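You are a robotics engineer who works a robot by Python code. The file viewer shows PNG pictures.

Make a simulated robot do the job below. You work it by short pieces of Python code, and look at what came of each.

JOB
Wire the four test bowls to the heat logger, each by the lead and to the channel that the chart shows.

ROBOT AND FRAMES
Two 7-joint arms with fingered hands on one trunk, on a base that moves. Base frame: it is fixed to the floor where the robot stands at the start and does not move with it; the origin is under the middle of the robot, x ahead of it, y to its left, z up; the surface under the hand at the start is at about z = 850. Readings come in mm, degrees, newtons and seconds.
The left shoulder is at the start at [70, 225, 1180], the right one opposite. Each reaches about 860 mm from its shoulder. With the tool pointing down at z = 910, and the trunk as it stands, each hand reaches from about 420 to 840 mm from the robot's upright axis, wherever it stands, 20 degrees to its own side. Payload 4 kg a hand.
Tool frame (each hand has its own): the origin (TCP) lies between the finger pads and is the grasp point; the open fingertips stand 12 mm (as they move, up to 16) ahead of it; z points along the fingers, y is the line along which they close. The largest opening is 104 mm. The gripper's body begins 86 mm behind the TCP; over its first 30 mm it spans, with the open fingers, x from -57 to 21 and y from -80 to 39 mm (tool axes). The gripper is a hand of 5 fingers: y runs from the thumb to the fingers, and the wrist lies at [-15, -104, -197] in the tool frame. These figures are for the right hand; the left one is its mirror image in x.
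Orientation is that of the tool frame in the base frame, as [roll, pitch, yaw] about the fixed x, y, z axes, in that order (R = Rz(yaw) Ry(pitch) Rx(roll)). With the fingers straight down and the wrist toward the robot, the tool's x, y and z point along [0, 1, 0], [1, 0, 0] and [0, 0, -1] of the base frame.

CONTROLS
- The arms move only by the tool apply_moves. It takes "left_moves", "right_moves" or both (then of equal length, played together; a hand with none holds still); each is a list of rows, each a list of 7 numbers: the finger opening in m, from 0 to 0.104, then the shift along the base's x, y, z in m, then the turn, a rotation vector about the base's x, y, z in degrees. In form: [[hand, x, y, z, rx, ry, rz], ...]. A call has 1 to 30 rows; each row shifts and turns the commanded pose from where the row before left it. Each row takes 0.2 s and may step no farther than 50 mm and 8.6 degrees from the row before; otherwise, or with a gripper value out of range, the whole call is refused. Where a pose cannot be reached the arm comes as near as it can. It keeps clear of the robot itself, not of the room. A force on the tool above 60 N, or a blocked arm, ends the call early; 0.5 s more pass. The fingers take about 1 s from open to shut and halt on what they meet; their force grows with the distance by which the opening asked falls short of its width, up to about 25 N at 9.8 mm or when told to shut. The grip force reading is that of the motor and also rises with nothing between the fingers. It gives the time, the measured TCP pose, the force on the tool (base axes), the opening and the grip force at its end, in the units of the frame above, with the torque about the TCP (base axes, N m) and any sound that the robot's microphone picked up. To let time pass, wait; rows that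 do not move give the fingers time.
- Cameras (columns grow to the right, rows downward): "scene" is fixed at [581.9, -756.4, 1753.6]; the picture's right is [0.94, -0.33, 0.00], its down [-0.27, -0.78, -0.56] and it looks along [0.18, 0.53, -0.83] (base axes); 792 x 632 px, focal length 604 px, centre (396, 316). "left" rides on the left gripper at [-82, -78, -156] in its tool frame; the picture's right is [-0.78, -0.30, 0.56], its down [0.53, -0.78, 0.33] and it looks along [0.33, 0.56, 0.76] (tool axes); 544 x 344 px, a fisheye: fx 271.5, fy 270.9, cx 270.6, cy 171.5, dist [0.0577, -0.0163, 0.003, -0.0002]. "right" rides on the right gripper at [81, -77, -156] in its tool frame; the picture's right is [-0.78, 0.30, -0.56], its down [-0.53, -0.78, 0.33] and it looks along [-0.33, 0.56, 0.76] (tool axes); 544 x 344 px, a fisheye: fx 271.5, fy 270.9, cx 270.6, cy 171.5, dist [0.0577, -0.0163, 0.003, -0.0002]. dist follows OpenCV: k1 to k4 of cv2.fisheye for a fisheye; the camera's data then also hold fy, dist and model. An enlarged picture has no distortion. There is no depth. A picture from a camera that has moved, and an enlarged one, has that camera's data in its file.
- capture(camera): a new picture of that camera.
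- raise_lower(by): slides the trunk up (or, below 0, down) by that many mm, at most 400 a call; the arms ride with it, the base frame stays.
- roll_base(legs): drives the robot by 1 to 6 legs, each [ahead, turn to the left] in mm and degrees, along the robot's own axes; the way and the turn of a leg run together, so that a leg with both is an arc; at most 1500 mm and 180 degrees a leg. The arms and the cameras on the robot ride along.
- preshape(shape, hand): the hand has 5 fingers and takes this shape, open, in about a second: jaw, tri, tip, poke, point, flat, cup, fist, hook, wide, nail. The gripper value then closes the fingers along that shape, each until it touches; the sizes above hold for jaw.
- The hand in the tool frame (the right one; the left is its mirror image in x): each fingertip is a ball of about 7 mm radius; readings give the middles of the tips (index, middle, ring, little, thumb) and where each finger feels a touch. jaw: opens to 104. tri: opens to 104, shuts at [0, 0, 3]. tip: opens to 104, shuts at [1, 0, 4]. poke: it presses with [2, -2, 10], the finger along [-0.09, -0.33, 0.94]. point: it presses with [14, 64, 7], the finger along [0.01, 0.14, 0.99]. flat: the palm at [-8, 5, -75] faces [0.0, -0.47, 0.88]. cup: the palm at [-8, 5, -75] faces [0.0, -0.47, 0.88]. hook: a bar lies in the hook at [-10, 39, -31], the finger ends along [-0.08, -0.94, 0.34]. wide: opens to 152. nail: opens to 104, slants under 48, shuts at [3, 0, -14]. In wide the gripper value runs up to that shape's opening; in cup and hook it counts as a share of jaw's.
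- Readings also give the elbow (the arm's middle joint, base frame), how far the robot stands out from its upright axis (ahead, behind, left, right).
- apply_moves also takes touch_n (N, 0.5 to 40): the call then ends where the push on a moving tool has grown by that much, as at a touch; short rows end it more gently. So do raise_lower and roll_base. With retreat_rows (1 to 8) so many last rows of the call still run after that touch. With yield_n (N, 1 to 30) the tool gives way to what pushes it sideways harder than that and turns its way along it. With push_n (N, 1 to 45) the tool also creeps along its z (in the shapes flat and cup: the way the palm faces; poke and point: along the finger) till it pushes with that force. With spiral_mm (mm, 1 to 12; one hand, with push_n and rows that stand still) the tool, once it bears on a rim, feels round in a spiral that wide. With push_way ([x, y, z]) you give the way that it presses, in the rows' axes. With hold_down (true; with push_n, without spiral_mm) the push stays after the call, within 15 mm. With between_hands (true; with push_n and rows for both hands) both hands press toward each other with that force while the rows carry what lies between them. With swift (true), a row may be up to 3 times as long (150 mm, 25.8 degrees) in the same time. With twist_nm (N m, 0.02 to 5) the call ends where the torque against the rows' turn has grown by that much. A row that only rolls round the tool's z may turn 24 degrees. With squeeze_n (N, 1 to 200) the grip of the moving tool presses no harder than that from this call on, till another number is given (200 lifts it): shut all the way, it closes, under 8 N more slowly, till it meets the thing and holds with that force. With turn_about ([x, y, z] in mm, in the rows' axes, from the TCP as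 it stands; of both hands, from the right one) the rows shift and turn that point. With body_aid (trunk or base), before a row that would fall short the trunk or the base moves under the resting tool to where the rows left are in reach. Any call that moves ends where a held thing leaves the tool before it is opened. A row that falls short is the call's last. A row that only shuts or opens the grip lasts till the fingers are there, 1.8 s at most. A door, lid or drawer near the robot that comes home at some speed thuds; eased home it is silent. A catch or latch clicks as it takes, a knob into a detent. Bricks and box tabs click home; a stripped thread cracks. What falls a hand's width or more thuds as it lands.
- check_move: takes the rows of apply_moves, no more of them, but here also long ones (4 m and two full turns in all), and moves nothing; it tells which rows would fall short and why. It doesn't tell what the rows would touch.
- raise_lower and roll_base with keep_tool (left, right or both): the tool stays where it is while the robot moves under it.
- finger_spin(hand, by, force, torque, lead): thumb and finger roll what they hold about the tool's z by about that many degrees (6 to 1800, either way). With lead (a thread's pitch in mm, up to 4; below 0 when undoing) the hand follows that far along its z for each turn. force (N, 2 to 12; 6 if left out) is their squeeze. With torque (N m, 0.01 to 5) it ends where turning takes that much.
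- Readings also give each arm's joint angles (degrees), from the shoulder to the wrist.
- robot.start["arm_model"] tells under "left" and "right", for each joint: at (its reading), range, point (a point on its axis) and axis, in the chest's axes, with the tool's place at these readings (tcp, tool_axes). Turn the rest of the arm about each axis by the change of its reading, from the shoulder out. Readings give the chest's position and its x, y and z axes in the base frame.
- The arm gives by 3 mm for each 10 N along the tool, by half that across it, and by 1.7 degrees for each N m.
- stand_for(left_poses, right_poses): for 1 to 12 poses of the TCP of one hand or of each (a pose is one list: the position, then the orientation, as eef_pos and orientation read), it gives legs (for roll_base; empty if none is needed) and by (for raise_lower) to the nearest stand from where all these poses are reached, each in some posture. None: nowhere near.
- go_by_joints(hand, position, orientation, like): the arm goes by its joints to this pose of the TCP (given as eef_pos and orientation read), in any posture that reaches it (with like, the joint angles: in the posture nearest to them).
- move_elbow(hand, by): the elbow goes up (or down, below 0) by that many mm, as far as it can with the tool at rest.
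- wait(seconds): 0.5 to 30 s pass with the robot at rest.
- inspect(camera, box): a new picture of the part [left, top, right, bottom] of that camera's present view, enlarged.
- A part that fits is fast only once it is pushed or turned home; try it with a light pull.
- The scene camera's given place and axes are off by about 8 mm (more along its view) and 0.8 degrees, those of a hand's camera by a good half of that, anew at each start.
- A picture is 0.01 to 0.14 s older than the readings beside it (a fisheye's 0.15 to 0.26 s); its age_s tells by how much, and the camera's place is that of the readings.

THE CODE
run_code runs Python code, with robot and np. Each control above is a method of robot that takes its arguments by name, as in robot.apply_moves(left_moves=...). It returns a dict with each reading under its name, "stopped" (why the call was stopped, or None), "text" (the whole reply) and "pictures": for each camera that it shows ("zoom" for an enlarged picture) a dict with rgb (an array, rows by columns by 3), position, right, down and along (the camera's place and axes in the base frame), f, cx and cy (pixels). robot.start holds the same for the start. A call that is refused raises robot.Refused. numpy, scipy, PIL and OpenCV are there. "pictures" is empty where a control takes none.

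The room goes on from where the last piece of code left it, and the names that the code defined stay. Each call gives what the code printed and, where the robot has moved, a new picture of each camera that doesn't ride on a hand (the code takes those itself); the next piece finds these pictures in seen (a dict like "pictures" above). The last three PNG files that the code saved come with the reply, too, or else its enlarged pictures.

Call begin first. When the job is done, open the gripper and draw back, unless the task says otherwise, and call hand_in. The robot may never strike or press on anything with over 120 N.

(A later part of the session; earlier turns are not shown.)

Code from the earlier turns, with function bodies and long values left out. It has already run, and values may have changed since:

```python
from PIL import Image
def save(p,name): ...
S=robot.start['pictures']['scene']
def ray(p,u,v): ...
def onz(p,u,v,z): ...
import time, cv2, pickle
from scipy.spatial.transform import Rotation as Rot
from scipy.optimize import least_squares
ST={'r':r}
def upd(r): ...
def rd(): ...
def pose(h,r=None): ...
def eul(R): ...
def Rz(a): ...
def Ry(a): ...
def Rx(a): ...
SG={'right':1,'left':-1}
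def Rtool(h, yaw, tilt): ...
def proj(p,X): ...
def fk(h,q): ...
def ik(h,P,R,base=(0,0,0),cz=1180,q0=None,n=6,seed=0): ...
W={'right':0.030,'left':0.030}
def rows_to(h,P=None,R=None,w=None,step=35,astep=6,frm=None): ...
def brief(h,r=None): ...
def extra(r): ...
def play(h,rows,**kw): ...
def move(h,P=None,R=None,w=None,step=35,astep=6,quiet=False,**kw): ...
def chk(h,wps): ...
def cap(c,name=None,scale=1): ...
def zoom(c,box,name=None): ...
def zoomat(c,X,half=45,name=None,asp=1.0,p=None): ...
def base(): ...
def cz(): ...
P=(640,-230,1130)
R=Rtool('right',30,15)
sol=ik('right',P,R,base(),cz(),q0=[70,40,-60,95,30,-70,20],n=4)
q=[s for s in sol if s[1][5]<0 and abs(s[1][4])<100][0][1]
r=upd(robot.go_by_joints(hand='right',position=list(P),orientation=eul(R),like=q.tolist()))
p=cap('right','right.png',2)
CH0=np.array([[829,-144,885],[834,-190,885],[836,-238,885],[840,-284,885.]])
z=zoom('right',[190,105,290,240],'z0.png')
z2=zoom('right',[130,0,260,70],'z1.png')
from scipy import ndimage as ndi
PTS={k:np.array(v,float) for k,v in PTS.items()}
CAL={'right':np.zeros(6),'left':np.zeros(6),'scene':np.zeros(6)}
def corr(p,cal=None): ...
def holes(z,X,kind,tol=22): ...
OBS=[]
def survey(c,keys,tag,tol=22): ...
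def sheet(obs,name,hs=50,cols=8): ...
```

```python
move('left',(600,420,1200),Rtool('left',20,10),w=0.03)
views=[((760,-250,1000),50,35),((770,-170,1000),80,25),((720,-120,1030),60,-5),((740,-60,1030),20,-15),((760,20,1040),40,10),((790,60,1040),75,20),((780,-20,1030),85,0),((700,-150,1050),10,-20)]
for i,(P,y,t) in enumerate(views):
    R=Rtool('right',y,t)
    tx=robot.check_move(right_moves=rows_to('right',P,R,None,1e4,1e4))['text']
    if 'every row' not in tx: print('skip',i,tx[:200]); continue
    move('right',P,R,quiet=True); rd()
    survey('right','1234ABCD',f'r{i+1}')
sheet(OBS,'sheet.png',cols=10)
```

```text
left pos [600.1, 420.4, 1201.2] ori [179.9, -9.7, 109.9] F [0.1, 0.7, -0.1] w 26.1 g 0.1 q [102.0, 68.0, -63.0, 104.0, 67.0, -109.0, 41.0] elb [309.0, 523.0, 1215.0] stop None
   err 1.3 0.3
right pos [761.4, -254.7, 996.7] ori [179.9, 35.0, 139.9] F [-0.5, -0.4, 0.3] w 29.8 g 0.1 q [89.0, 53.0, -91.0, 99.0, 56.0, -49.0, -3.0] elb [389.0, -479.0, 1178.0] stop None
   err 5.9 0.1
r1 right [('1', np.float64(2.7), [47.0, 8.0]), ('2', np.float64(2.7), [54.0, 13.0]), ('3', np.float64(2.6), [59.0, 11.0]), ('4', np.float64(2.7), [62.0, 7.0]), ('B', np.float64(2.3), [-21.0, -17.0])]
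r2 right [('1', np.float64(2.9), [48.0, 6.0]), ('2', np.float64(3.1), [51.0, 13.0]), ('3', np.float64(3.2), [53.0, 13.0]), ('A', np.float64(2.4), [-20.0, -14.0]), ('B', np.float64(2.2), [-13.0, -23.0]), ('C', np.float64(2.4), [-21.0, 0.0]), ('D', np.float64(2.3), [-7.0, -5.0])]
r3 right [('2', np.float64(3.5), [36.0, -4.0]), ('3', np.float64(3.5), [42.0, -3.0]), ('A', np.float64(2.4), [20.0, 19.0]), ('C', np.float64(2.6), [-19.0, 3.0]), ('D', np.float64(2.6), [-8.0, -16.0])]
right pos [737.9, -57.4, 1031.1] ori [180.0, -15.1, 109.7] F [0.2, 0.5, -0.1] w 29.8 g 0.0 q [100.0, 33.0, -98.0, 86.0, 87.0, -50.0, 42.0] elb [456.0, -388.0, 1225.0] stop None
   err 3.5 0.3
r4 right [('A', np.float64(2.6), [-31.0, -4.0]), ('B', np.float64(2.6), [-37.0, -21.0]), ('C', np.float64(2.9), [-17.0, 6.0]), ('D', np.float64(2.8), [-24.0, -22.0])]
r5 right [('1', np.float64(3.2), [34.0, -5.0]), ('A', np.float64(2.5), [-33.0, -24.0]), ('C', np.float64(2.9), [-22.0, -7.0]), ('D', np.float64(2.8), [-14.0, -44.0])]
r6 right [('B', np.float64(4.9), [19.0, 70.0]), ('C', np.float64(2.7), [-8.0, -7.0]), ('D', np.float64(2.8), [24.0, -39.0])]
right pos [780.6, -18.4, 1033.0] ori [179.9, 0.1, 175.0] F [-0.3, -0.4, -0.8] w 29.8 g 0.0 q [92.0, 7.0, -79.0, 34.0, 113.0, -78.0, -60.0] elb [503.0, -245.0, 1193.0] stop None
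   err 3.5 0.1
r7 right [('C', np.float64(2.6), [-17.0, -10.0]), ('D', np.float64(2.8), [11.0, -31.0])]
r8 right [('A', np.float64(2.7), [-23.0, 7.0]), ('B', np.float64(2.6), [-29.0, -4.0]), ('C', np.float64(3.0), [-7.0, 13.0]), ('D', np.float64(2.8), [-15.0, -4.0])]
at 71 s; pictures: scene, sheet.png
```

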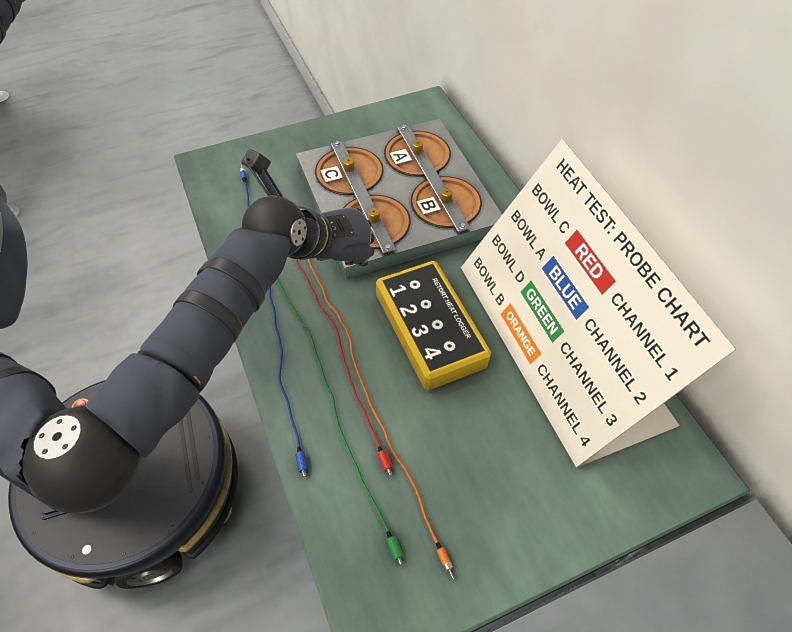

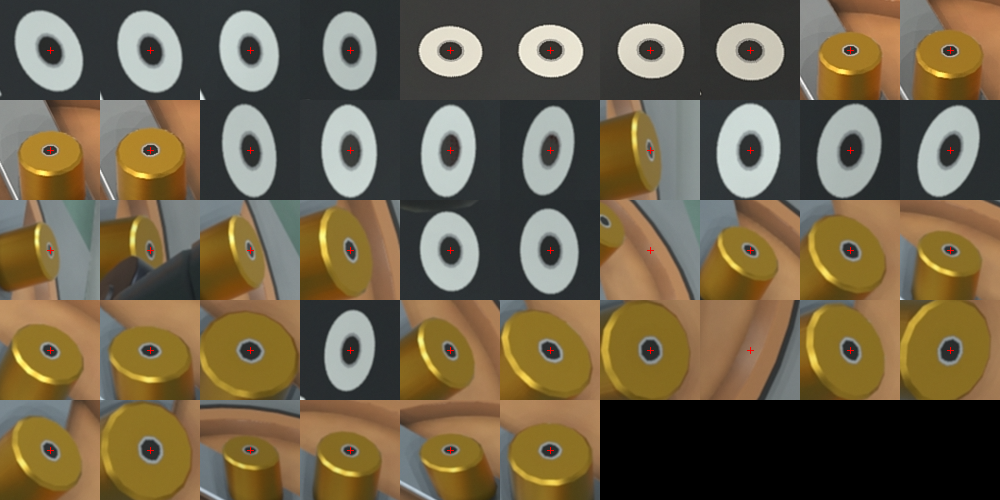

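```python
OBS=[o for i,o in enumerate(OBS) if i not in (26,37)]
def ba(obs,show=True):
    keys=list(PTS); tags=sorted({o['tag'] for o in obs if o['cam']!='scene'}); cams=['right','left','scene']
    x0=np.r_[np.concatenate([CAL[c] for c in cams]),np.concatenate([PTS[k] for k in keys]),np.zeros(6*len(tags))]
    def f(x,det=False):
        cal={c:x[6*i:6*i+6] for i,c in enumerate(cams)}; pts={k:x[18+3*i:21+3*i] for i,k in enumerate(keys)}
        n0=18+3*len(keys); vw={t:x[n0+6*i:n0+6*i+6] for i,t in enumerate(tags)}; res=[]
        for o in obs:
            c=cal[o['cam']]+(vw[o['tag']] if o['cam']!='scene' else 0)
            res.append((proj(corr(o['z'],{o['cam']:c}),pts[o['k']])[0]-o['uv'])/0.8)
        if det: return cal,pts,vw,np.array(res)*0.8
        res=list(np.concatenate(res))
        for c in cams: res+=list(cal[c]/(np.array([8,8,12,.8,.8,.8]) if c=='scene' else np.array([4,4,6,.5,.5,.5])))
        for t in tags: res+=list(vw[t]/np.array([.8,.8,.8,.12,.12,.12]))
        for g in ('1234','ABCD'):
            zz=np.array([pts[k][2] for k in g]); res+=list((zz-zz.mean())/0.1)
        return np.array(res)
    s=least_squares(f,x0,loss='soft_l1',f_scale=2.5)
    cal,pts,vw,res=f(s.x,True); CAL.update(cal); PTS.update(pts)
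    if show:
        print(cal); print({k:v.round(1).tolist() for k,v in pts.items()})
        for t in tags: print(t,vw[t])
        print('rms',np.sqrt((res**2).mean()),[(i,obs[i]['tag'],obs[i]['k'],res[i].round(1)) for i in range(len(obs)) if np.abs(res[i]).max()>2.5])
ba(OBS)
move('right',(620,-430,1130),Rtool('right',20,15),quiet=True)
P=(680,250,1130);R=Rtool('left',-20,15)
move('left',P,R,quiet=True)
n0=len(OBS)
views=[((760,170,1030),-30,15),((790,120,1010),-60,35),((780,40,1030),-50,10),((740,0,1030),-20,-10),((740,-90,1010),-40,25),((720,-100,1020),-65,15),((730,100,1050),0,-20)]
for i,(P,y,t) in enumerate(views):
    R=Rtool('left',y,t)
    tx=robot.check_move(left_moves=rows_to('left',P,R,None,1e4,1e4))['text']
    if 'every row' not in tx: print('skip',i,tx[:200]); continue
    move('left',P,R,quiet=True); rd()
    survey('left','1234ABCD',f'l{i+1}',tol=12)
sheet(OBS[n0:],'sheet.png',cols=10)
ba(OBS)
```

```text
{'right': array([-1.54, -0.42, -5.03, -0.11,  0.47,  0.51]), 'left': array([-0., -0.,  0., -0.,  0., -0.]), 'scene': array([ 5.64, -5.32,  8.87, -0.01, -0.08, -0.9 ])}
{'1': [831.9, -147.3, 898.2], '2': [835.9, -193.1, 898.2], '3': [840.0, -239.1, 898.3], '4': [844.0, -284.9, 898.2], 'A': [956.6, 190.8, 911.2], 'B': [963.3, 38.7, 911.2], 'C': [804.5, 184.1, 911.2], 'D': [811.3, 31.9, 911.2]}
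r0 [-0.18  0.04  0.24  0.   -0.03  0.01]
r1 [ 0.07  0.47 -0.47  0.    0.03  0.04]
r2 [-0.22 -0.03 -0.14 -0.02  0.03 -0.02]
r3 [-0.23 -0.32  0.3   0.02 -0.01  0.07]
r4 [ 0.08 -0.17  0.73 -0.03  0.03 -0.04]
r5 [ 0.52  0.35 -0.19 -0.03  0.07 -0.02]
r6 [-0.26 -0.44 -0.31  0.07 -0.05 -0.01]
r7 [ 0.38  0.4   0.27 -0.08  0.03 -0.03]
r8 [-0.19 -0.3  -0.5   0.06 -0.08  0.03]
rms 0.14432666632766183 []
l1 left [('B', np.float64(2.5), [11.0, -10.0]), ('C', np.float64(2.7), [13.0, -23.0]), ('D', np.float64(2.8), [6.0, -9.0])]
l2 left [('B', np.float64(2.2), [15.0, -12.0]), ('C', np.float64(2.6), [5.0, -28.0]), ('D', np.float64(2.5), [10.0, -7.0])]
l3 left [('1', np.float64(3.1), [12.0, -5.0]), ('2', np.float64(3.1), [11.0, -3.0]), ('3', np.float64(3.1), [11.0, -2.0]), ('A', np.float64(2.6), [17.0, -21.0]), ('D', np.float64(2.8), [15.0, -18.0])]
left pos [740.1, 1.0, 1026.5] ori [179.5, 10.2, 70.3] F [0.4, 0.1, 0.0] w 25.8 g 0.0 q [81.0, 22.0, -70.0, 83.0, 62.0, -71.0, 43.0] elb [481.0, 324.0, 1138.0] stop None
   err 3.6 0.7
l4 left [('1', np.float64(3.2), [16.0, -19.0]), ('2', np.float64(3.2), [14.0, -17.0]), ('3', np.float64(3.2), [12.0, -14.0]), ('4', np.float64(3.2), [10.0, -12.0]), ('C', np.float64(2.8), [28.0, -30.0]), ('D', np.float64(2.8), [26.0, -29.0])]
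l5 left [('1', np.float64(2.9), [21.0, -8.0]), ('2', np.float64(2.9), [20.0, -4.0]), ('3', np.float64(3.0), [18.0, -1.0]), ('4', np.float64(3.0), [16.0, 1.0]), ('A', np.float64(2.3), [20.0, -19.0]), ('D', np.float64(2.5), [21.0, -21.0])]
l6 left [('2', np.float64(2.9), [18.0, -17.0]), ('3', np.float64(2.8), [17.0, -14.0]), ('4', np.float64(2.7), [16.0, -12.0]), ('B', np.float64(2.5), [20.0, -26.0])]
l7 left [('1', np.float64(3.3), [8.0, -11.0]), ('2', np.float64(3.3), [6.0, -9.0]), ('3', np.float64(3.3), [5.0, -7.0]), ('4', np.float64(3.5), [4.0, -6.0]), ('B', np.float64(2.6), [21.0, -14.0]), ('D', np.float64(2.9), [21.0, -21.0])]
{'right': array([-0.7 , -0.59, -5.68, -0.14,  0.5 ,  0.57]), 'left': array([-5.01,  0.8 , -6.2 , -0.33, -0.07,  0.11]), 'scene': array([ 4.76, -5.5 ,  8.49,  0.01, -0.03, -0.84])}
{'1': [831.9, -147.6, 899.6], '2': [835.8, -193.4, 899.6], '3': [839.9, -239.3, 899.6], '4': [843.8, -285.1, 899.6], 'A': [957.0, 190.2, 912.6], 'B': [963.5, 38.1, 912.6], 'C': [805.0, 183.6, 912.6], 'D': [811.6, 31.5, 912.6]}
l1 [ 0.27 -0.11 -0.12 -0.02  0.08  0.05]
l2 [ 0.35 -0.11 -0.59  0.04 -0.   -0.02]
l3 [ 0.22 -0.49  0.34  0.04  0.02 -0.08]
l4 [-0.14  0.92  0.48 -0.1  -0.01  0.01]
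l5 [-0.49 -0.68 -0.07  0.08 -0.09  0.02]
l6 [ 0.01  0.27  0.2  -0.02  0.01  0.04]
l7 [-0.4   0.28 -0.36 -0.03 -0.01 -0.03]
r0 [-0.18  0.05  0.25 -0.   -0.03  0.01]
r1 [ 0.16  0.63 -0.28 -0.03  0.03  0.02]
r2 [-0.14  0.1  -0.08 -0.05  0.03 -0.03]
r3 [-0.31 -0.44  0.14  0.03 -0.02  0.08]
r4 [-0.02 -0.44  0.64  0.01  0.02 -0.03]
r5 [ 0.69  0.41 -0.07 -0.03  0.08 -0.02]
r6 [-0.11 -0.18 -0.25  0.04 -0.03 -0.03]
r7 [ 0.34  0.46  0.15 -0.07  0.03 -0.03]
r8 [-0.42 -0.62 -0.57  0.1  -0.1   0.04]
rms 0.13738571321866222 []
at 91 s; pictures: scene, sheet.png
```

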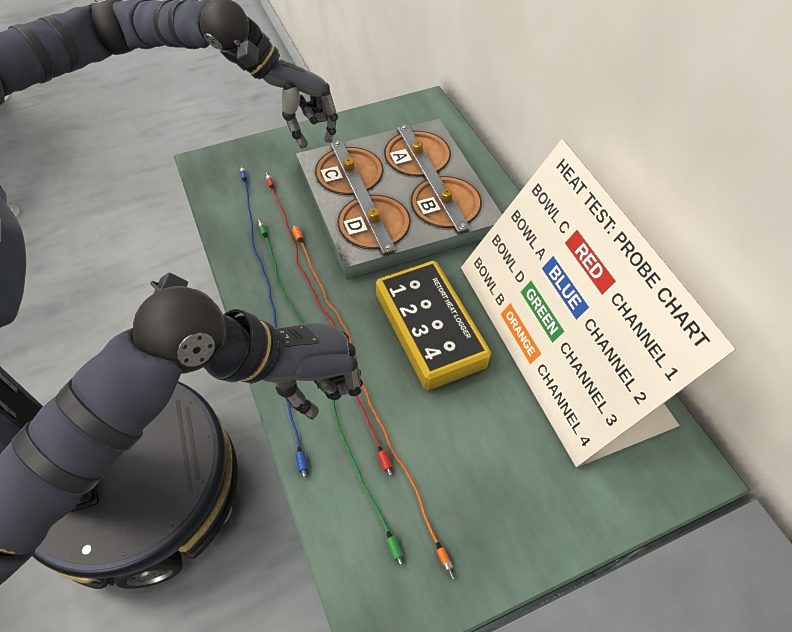

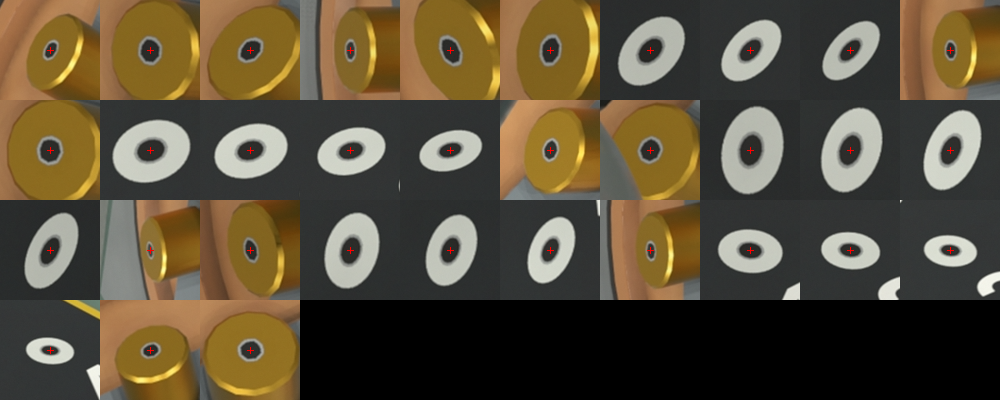

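```python
pickle.dump((CAL,PTS),open('cal.pkl','wb'))
def zat(c,X,hf=45,name=None,p=None):
    p=p or cap(c); u,v=proj(corr(p),X)[0]; H,Wd=p['rgb'].shape[:2]
    u=np.clip(u,hf,Wd-hf); v=np.clip(v,hf,H-hf)
    return zoom(c,[u-hf,v-hf,u+hf,v+hf],name)
Sc=dict(S); Sc['cam']='scene'
END={}
for n,(u,v) in dict(bP=(243,174),rP=(269,181),gP=(263,229),oPl=(297,233),bPl=(302,461),rPl=(384,459),gPl=(395,548),oP=(445,557)).items():
    END[n]=onz(corr(Sc),u,v,858); print(n,END[n].round(0))
move('left',(640,170,960),Rtool('left',-10,10),quiet=True); rd()
pl=cap('left','left.png',2)
za=zat('left',END['oPl'],45,'z0.png'); zb=zat('left',END['gP'],45,'z1.png')
```

```text
bP [595. 272. 858.]
rP [643. 234. 858.]
gP [604. 105. 858.]
oPl [665.  74. 858.]
bPl [ 566. -385.  858.]
rPl [ 687. -421.  858.]
gPl [ 661. -551.  858.]
oP [ 724. -584.  858.]
at 93 s; pictures: scene, left.png, z0.png, z1.png
```

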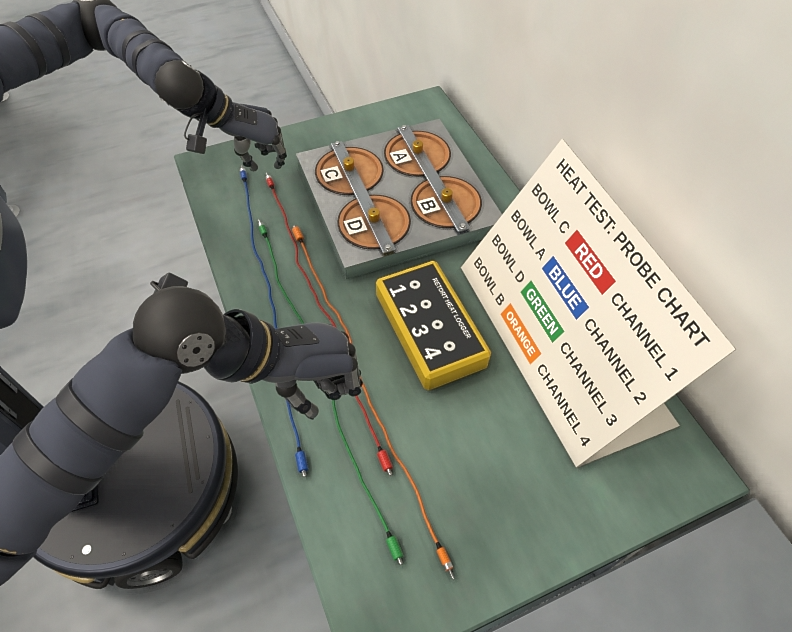

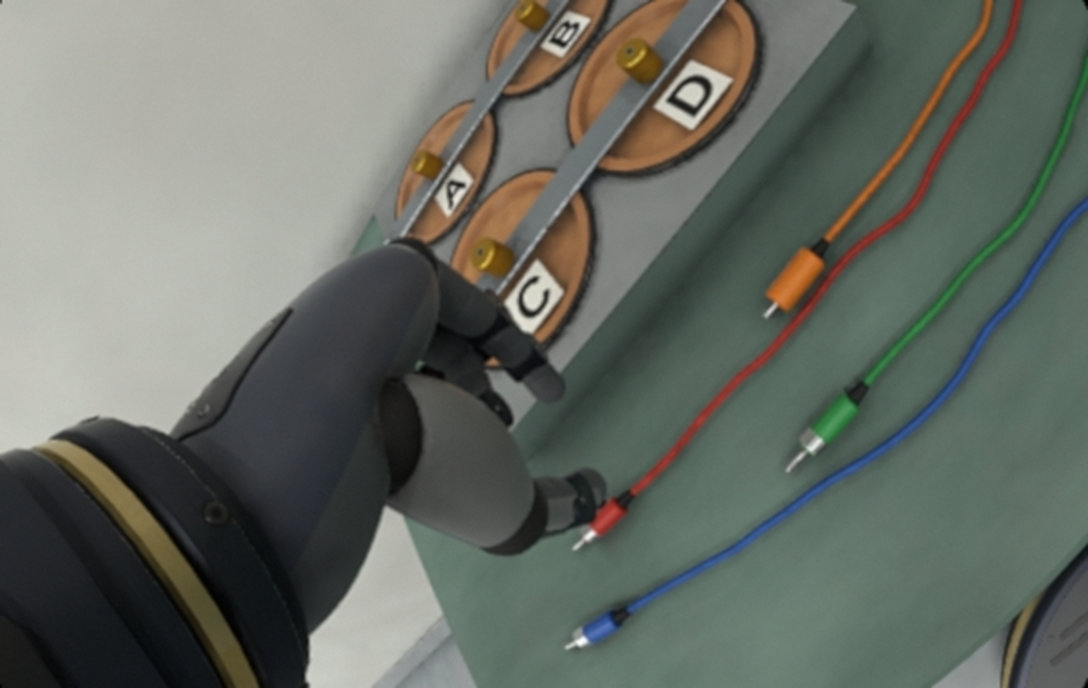

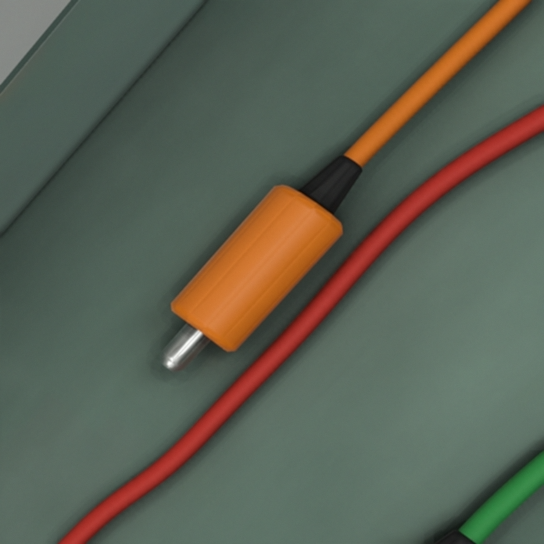

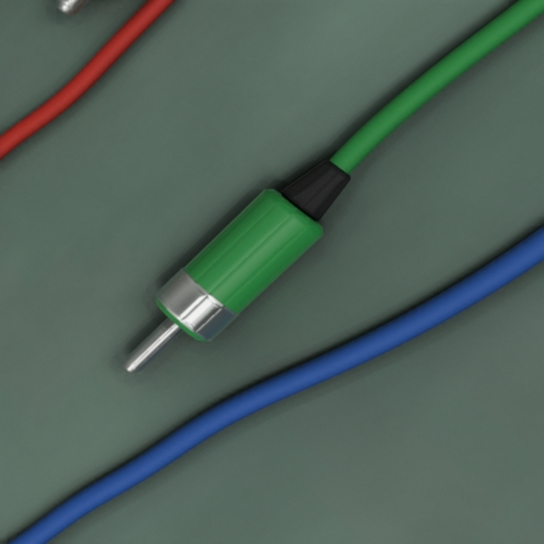

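```python
from PIL import ImageDraw
def rect(p,C,half,z,res=0.2,grid=10,name=None):
    hx,hy=(half,half) if np.isscalar(half) else half
    xs=np.arange(C[0]+hx,C[0]-hx,-res); ys=np.arange(C[1]+hy,C[1]-hy,-res)
    X,Y=np.meshgrid(xs,ys,indexing='ij'); uv=proj(corr(p),np.c_[X.ravel(),Y.ravel(),np.full(X.size,z)])-0.5
    im=cv2.remap(np.asarray(p['rgb']).astype('uint8'),uv[:,0].reshape(X.shape).astype('f4'),uv[:,1].reshape(X.shape).astype('f4'),cv2.INTER_CUBIC)
    I=Image.fromarray(im); d=ImageDraw.Draw(I,'RGBA')
    if grid:
        for x in np.arange(np.ceil(xs[-1]/grid)*grid,xs[0],grid):
            r_=(xs[0]-x)/res; d.line([(0,r_),(I.width,r_)],fill=(255,255,255,60)); d.text((2,r_-11),str(int(x)),fill=(255,255,0,255))
        for y in np.arange(np.ceil(ys[-1]/grid)*grid,ys[0],grid):
            c_=(ys[0]-y)/res; d.line([(c_,0),(c_,I.height)],fill=(255,255,255,60)); d.text((c_+2,2),str(int(y)),fill=(255,255,0,255))
    if name: I.save(name)
    return I
def hcat(ims,name):
    ims=[Image.fromarray(np.asarray(i['rgb']).astype('uint8')) if isinstance(i,dict) else i for i in ims]
    I=Image.new('RGB',(sum(i.width for i in ims),max(i.height for i in ims))); x=0
    for i in ims: I.paste(i,(x,0)); x+=i.width
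    I.save(name)
def tri(prs):
    A=np.zeros((3,3));b=np.zeros(3);L=[]
    for p,u,v in prs:
        o,d=ray(corr(p),u,v); M=np.eye(3)-np.outer(d,d); A+=M;b+=M@o;L.append((M,o))
    X=np.linalg.solve(A,b); return X,[round(float(np.linalg.norm(M@(X-o))),2) for M,o in L]
sa=zat('scene',END['oPl'],52); sb=zat('scene',END['gP'],52)
hcat([sa,sb],'z0.png')
hcat([rect(za,END['oPl'],45,858,0.15),rect(sa,END['oPl'],45,858,0.15)],'z1.png')
hcat([rect(zb,END['gP'],45,857,0.15),rect(sb,END['gP'],45,857,0.15)],'z2.png')
```

```text
at 93 s; pictures: z0.png, z1.png, z2.png
```

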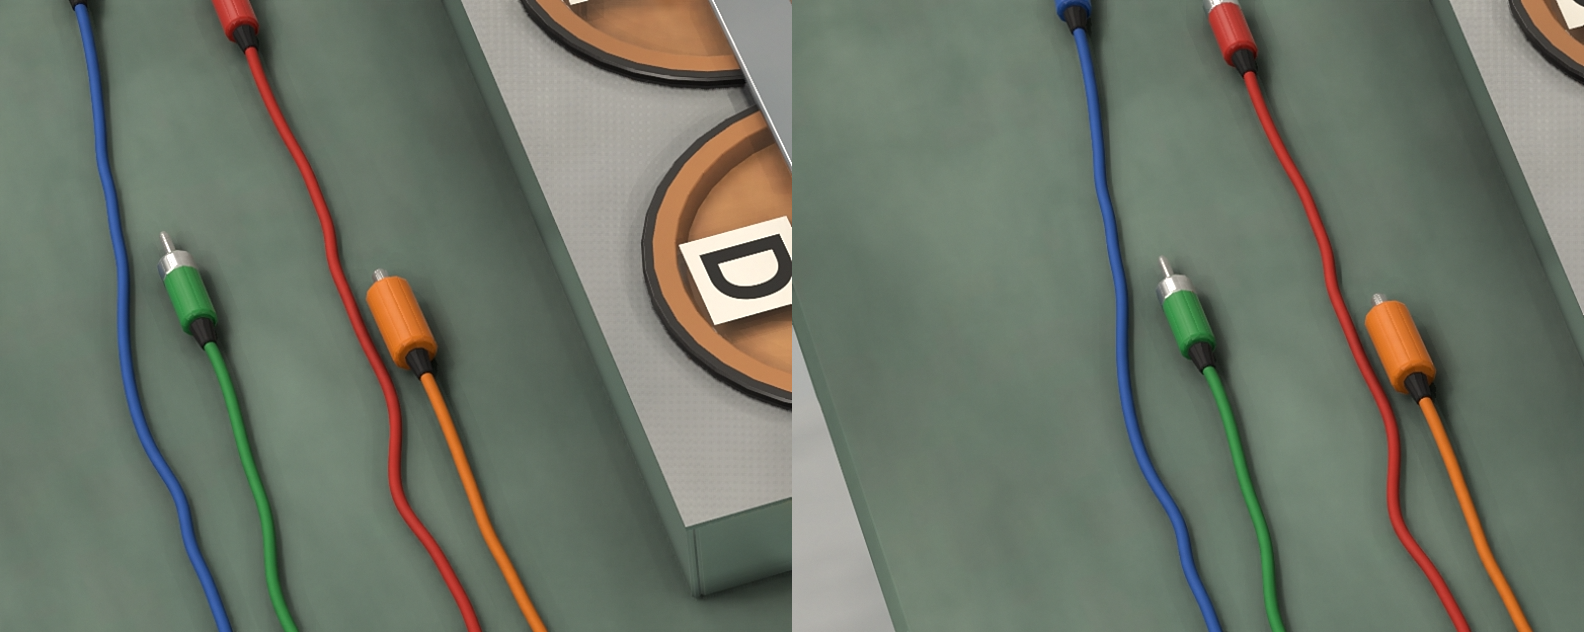

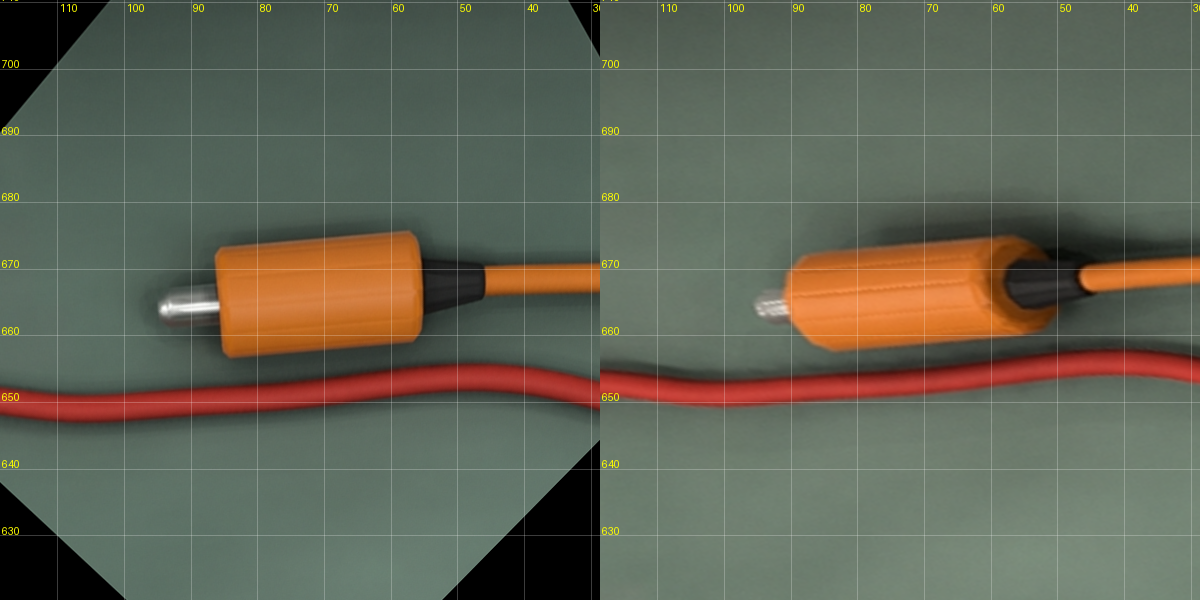

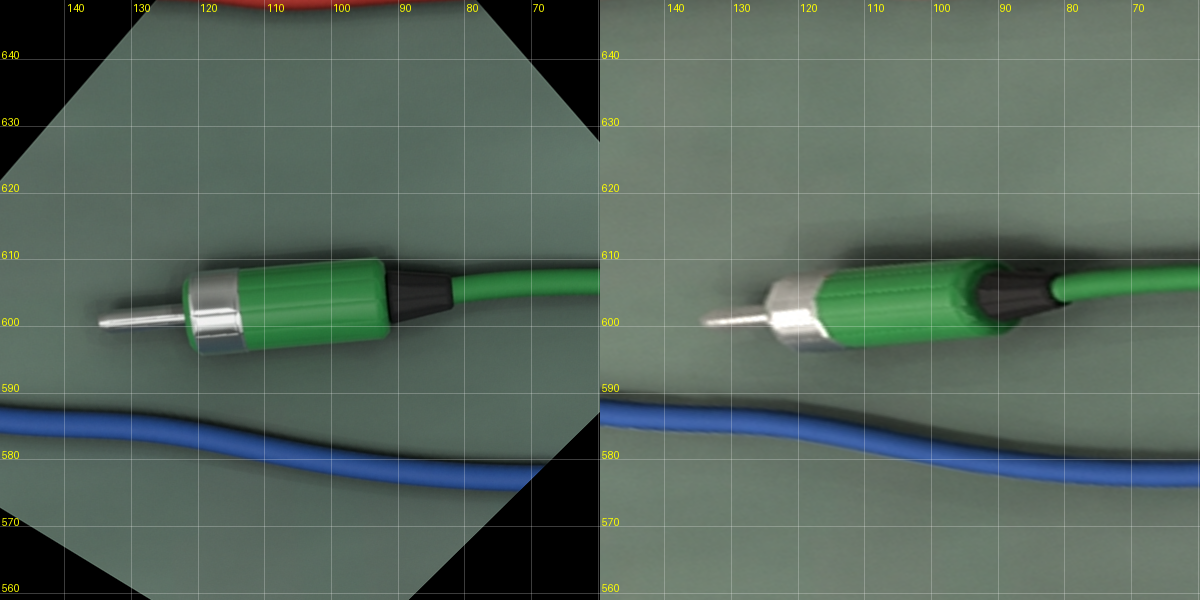

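```python
def tips(h,r=None):
    r=r or ST['r']; p,R=pose(h,r); return p+np.array(r[h+'_fingertips'])@R.T
def rel(h,d,n=1,w=None,rv=(0,0,0),**kw):
    if w is not None: W[h]=w
    return play(h,[[W[h],*(np.array(d,float)/n/1000).tolist(),*(np.array(rv,float)/n).tolist()]]*n,**kw)
def touches(h):
    return {k:v for k,v in ST['r'].items() if k.startswith(h) and 'touch' in k}
move('left',(671,120,885),Rtool('left',0,0),w=0.003)
rd(); brief('left'); print(tips('left'))
rel('left',(0,0,-30),n=10,touch_n=2); brief('left'); print(tips('left'),touches('left'))
rd(); brief('left'); print(tips('left'))
zat('left',pose('left')[0],60,'z0.png')
```

```text
left pos [670.4, 119.3, 885.6] ori [-180.0, 0.0, 90.1] F [-0.4, -0.4, 0.1] w 1.9 g 0.0 q [67.0, 38.0, -80.0, 106.0, 37.0, -77.0, 70.0] elb [426.0, 408.0, 1078.0] stop None
   err 1.1 0.1
left pos [670.6, 119.5, 885.5] ori [-180.0, 0.0, 90.1] F [-0.43, 0.06, 0.01] w 1.7 g 0.2 q [67.0, 38.0, -80.0, 106.0, 37.0, -77.0, 70.0] elb [426.0, 411.0, 1079.0] stop None
[[679.2  119.02 881.2 ]
 [667.08 128.49 932.3 ]
 [663.66 144.19 940.7 ]
 [662.54 155.89 947.1 ]
 [661.4  119.08 882.9 ]]
  >> stopped in row 10 (left hand): the force on the tool changed by as much as was asked; the commanded pose now lies on the row's line, as far along as the tool got
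STOPPED stopped in row 10 (left hand): the force on the tool changed by as much as was asked; the commanded pose now lies on the row's line, as far along as the tool got
left pos [673.1, 119.1, 862.2] ori [-180.0, 0.0, 90.0] F [0.6, -0.4, -0.2] w 5.1 g 0.1 q [65.0, 37.0, -80.0, 104.0, 35.0, -75.0, 70.0] elb [424.0, 407.0, 1071.0] stop stopped in row 10 (left hand): the force on the tool changed by as much as was asked; the commanded pose now lies on the row's line, as far along as the tool got
[[681.6 118.3 857.7]
 [669.6 128.1 909. ]
 [666.2 143.8 917.4]
 [665.1 155.5 923.8]
 [663.7 118.7 860.6]] {}
left pos [673.0, 119.0, 862.1] ori [-180.0, 0.0, 90.0] F [-0.14, 0.1, 0.22] w 5.3 g 0.1 q [65.0, 37.0, -80.0, 104.0, 35.0, -75.0, 70.0] elb [424.0, 407.0, 1071.0] stop None
[[681.5 118.2 857.6]
 [669.5 128.  908.9]
 [666.1 143.7 917.3]
 [665.  155.4 923.7]
 [663.6 118.6 860.5]]
at 98 s; pictures: scene, z0.png
```

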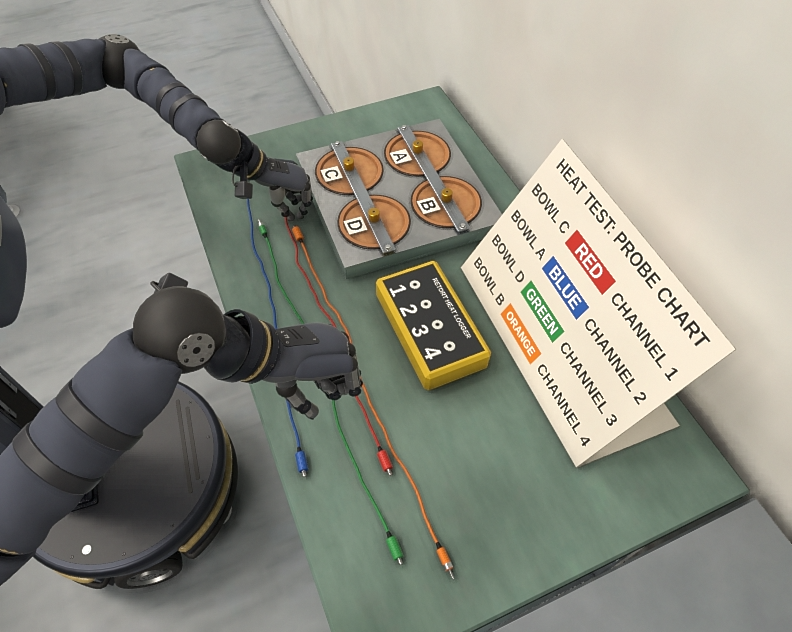

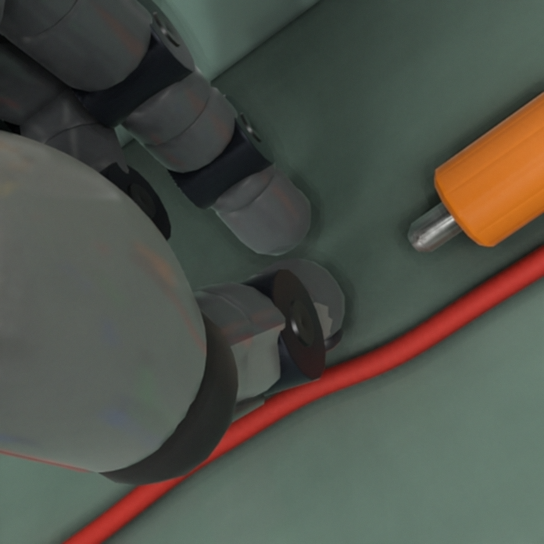

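```python
rel('left',(0,0,1),n=2,rv=(0,-9,0)); print(tips('left')[[0,4]])
rel('left',(0,0,-6),n=4,touch_n=1.5); print(tips('left')[[0,4]])
rel('left',(-32,0,0.2),n=8); brief('left'); print(tips('left')[[0,4]])
zat('left',pose('left')[0],70,'z0.png')
```

```text
[[681.   117.31 861.19]
 [662.87 117.67 861.25]]
  >> stopped in row 2 (left hand): the force on the tool changed by as much as was asked; the commanded pose now lies on the row's line, as far along as the tool got
STOPPED stopped in row 2 (left hand): the force on the tool changed by as much as was asked; the commanded pose now lies on the row's line, as far along as the tool got
[[681.3  117.5  861.07]
 [663.76 118.37 859.94]]
left pos [640.7, 120.0, 864.4] ori [171.0, 0.2, 90.1] F [0.4, -0.4, 2.0] w 2.9 g 0.0 q [60.0, 41.0, -81.0, 116.0, 20.0, -78.0, 79.0] elb [401.0, 425.0, 1051.0] stop None
[[649.8  119.21 861.29]
 [632.26 120.07 860.13]]
at 102 s; pictures: scene, z0.png
```

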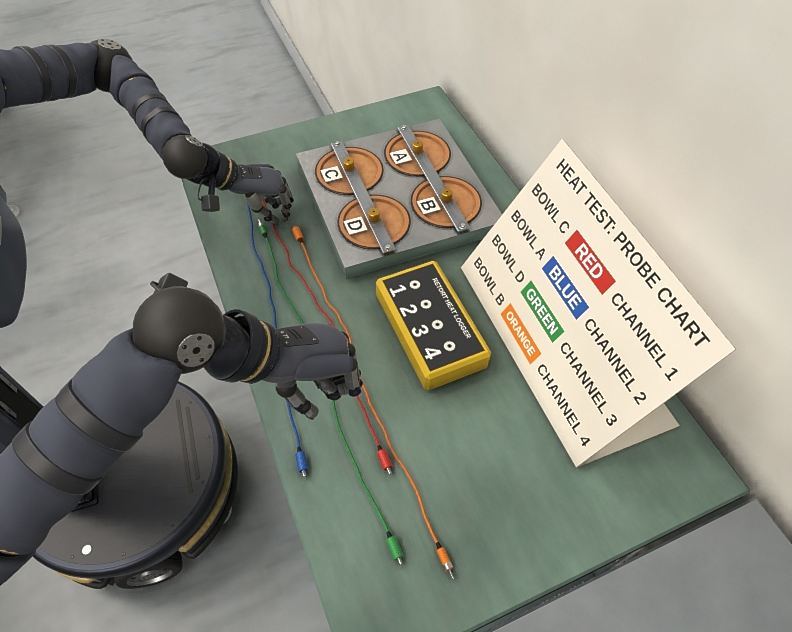

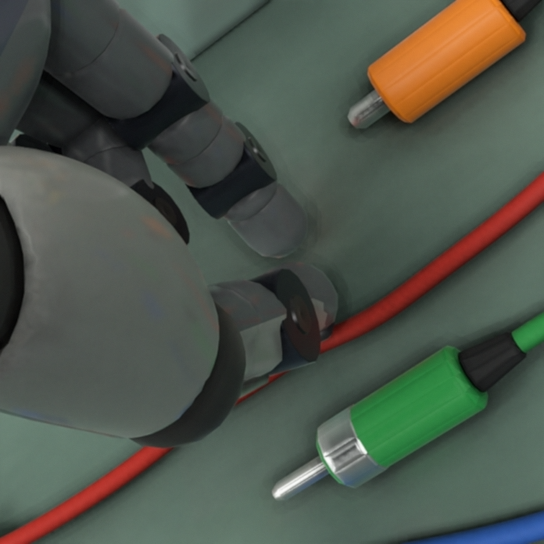

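```python
rel('left',(3,0,30),n=3)
move('left',(640,200,1000),Rtool('left',0,10),quiet=True)
move('left',(640,400,1050),Rtool('left',0,20),quiet=True)
def Rpick(h,heading,tilt=35):
    # heading: direction of the pin on the table, degrees from +x
    return Rtool(h,heading-90*SG[h],-tilt)
PIN=np.array([0,0,3.3])
R=Rpick('right',95)
chk('right',[((650,-100,1020),Rtool('right',10,-15)),((666,68,920),R),((666,68,860),R)])
move('right',(650,-100,1020),Rtool('right',10,-15),quiet=True)
move('right',(666,68,910),R,w=0.028); rd()
print(tips('right'))
pr=cap('right','right.png',2)
z=zat('right',END['oPl'],50,'z0.png')
rect(z,END['oPl'],45,858,0.15,name='z1.png')
```

```text
CHECK every row is in reach
right fingertips at the last pose, as now bent (base frame): [[687.0, 73.0, 857.0], [664.0, 35.0, 894.0], [663.0, 16.0, 891.0], [663.0, 2.0, 889.0], [642.0, 68.0, 857.0]]
right pos [664.3, 67.5, 909.4] ori [179.8, -34.9, 94.9] F [1.3, -0.4, 1.2] w 29.0 g 0.0 q [79.0, 26.0, -97.0, 99.0, 41.0, -42.0, 101.0] elb [472.0, -351.0, 1116.0] stop None
   err 1.9 0.3
[[685.82  70.45 906.49]
 [662.89  33.79 943.11]
 [661.55  15.14 940.22]
 [661.36   0.68 938.47]
 [642.35  67.09 905.96]]
at 111 s; pictures: scene, right.png, z0.png, z1.png
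```

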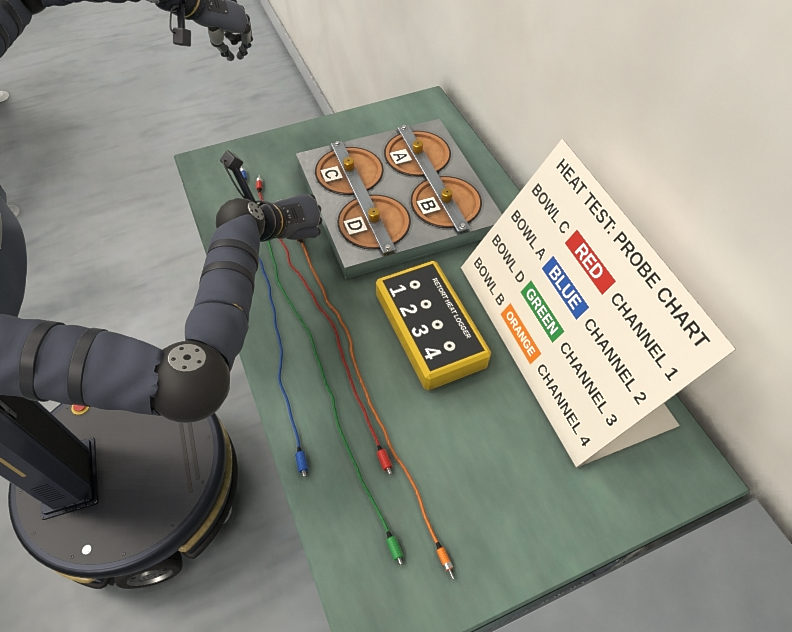

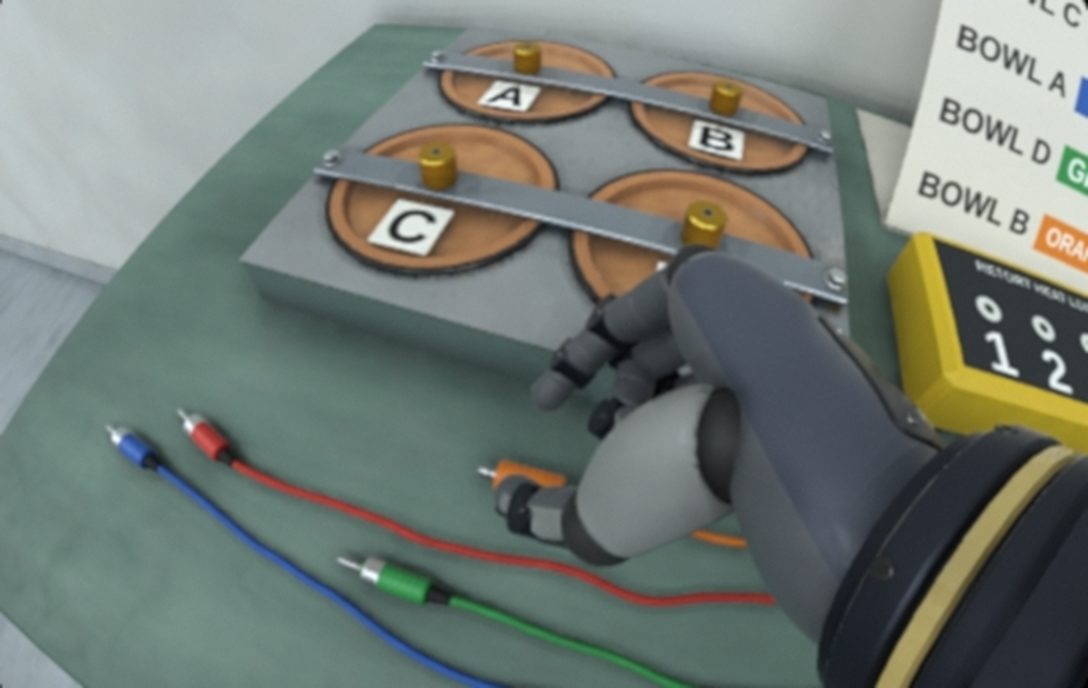

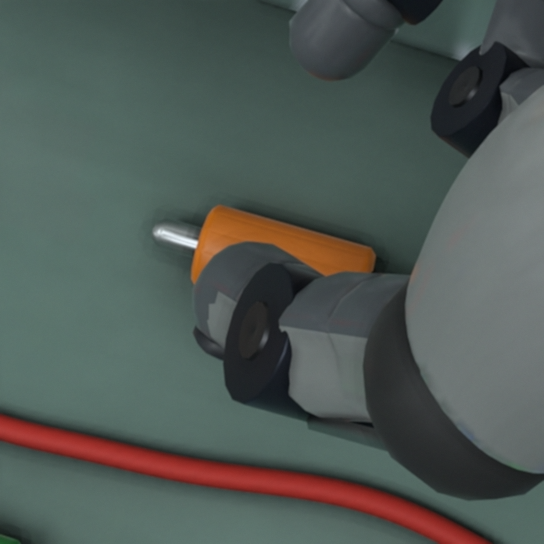

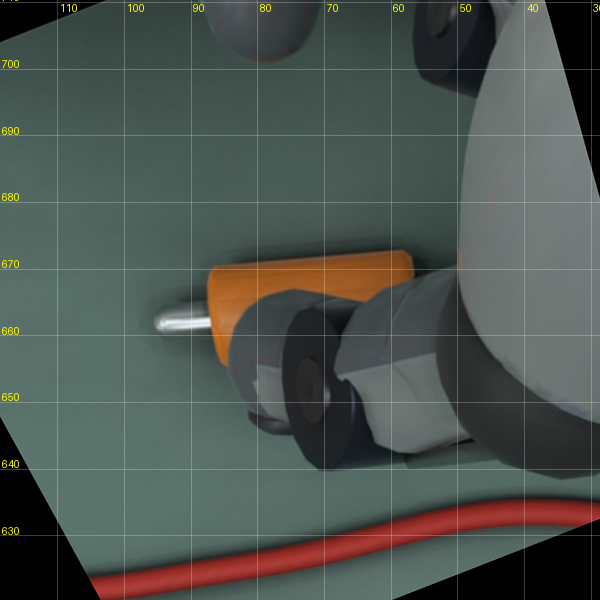

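```python
def mid(h):
    t=tips(h); return (t[0]+t[4])/2
d=np.array([665,71,875])-mid('right'); rel('right',d,n=4); rd(); print(mid('right'))
d=np.array([665,71,853])-mid('right'); rel('right',d,n=10,touch_n=2); rd(); brief('right'); print(tips('right'))
print(ST['r']['text'])
z=zat('right',END['oPl'],55,'z0.png')
zs=zat('scene',END['oPl'],52,'z1.png')
```

```text
[664.69  70.67 875.83]
  >> stopped in row 8 (right hand): the force on the tool changed by as much as was asked; the commanded pose now lies on the row's line, as far along as the tool got
STOPPED stopped in row 8 (right hand): the force on the tool changed by as much as was asked; the commanded pose now lies on the row's line, as far along as the tool got
right pos [666.8, 71.4, 861.7] ori [179.7, -34.9, 94.8] F [-0.34, 0.12, 0.12] w 29.1 g 0.0 q [72.0, 25.0, -96.0, 95.0, 35.0, -40.0, 102.0] elb [463.0, -346.0, 1088.0] stop None
[[688.33  74.49 858.83]
 [665.25  37.89 895.41]
 [663.87  19.24 892.51]
 [663.64   4.79 890.75]
 [644.85  71.25 858.23]]
time_s: 115.4
left_eef_pos: [640.1, 400.3, 1047.3]
left_orientation: [179.9, -19.8, 90.6]
left_ft_force: [0.6, -0.5, -0.1]
left_mean force: [0.11, 0.18, -0.45]
left_moment: [0.0, 0.0, 0.02]
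left_gripper_width: 3.7
left_grasp_force: 0.0
left_shape: tip
left_fingertips: [[-0.8, 8.5, 4.5], [9.0, -3.5, -46.8], [24.7, -6.9, -55.2], [36.4, -8.0, -61.6], [-0.6, -9.9, 3.4]]
left_joint angles: [82.3, 71.0, -70.4, 112.8, 55.0, -84.3, 33.1]
left_elbow: [297.4, 530.8, 1170.4]
right_eef_pos: [666.8, 71.4, 861.7]
right_orientation: [179.7, -34.9, 94.8]
right_ft_force: [0.5, 0.9, 0.4]
right_mean force: [-0.34, 0.12, 0.12]
right_moment: [0.01, 0.01, 0.0]
right_gripper_width: 29.1
right_grasp_force: 0.0
right_shape: tip
right_fingertips: [[-0.6, 21.7, 3.2], [-8.0, -4.1, -46.7], [-24.8, -7.0, -54.9], [-37.6, -8.4, -61.7], [-0.6, -21.9, 3.7]]
right_touch: [-, -, -, -, [-5.7, -23.5, 11.6]]
right_joint angles: [72.5, 24.7, -96.5, 94.8, 34.7, -39.6, 101.5]
right_elbow: [462.9, -345.5, 1087.6]
trunk travel left (down, up): [-677.0, 263.0]
robot x, y, heading: [102.6, -3.0, -0.3]
stands out: [612.0, 270.0, 603.0, 410.0]
chest position: [101.6, 0.5, 1181.6]
chest axes: [[1.0, 0.0001, -0.0001], [-0.0001, 1.0, -0.0001], [0.0001, 0.0001, 1.0]]
at 115 s; pictures: scene, z0.png, z1.png
```

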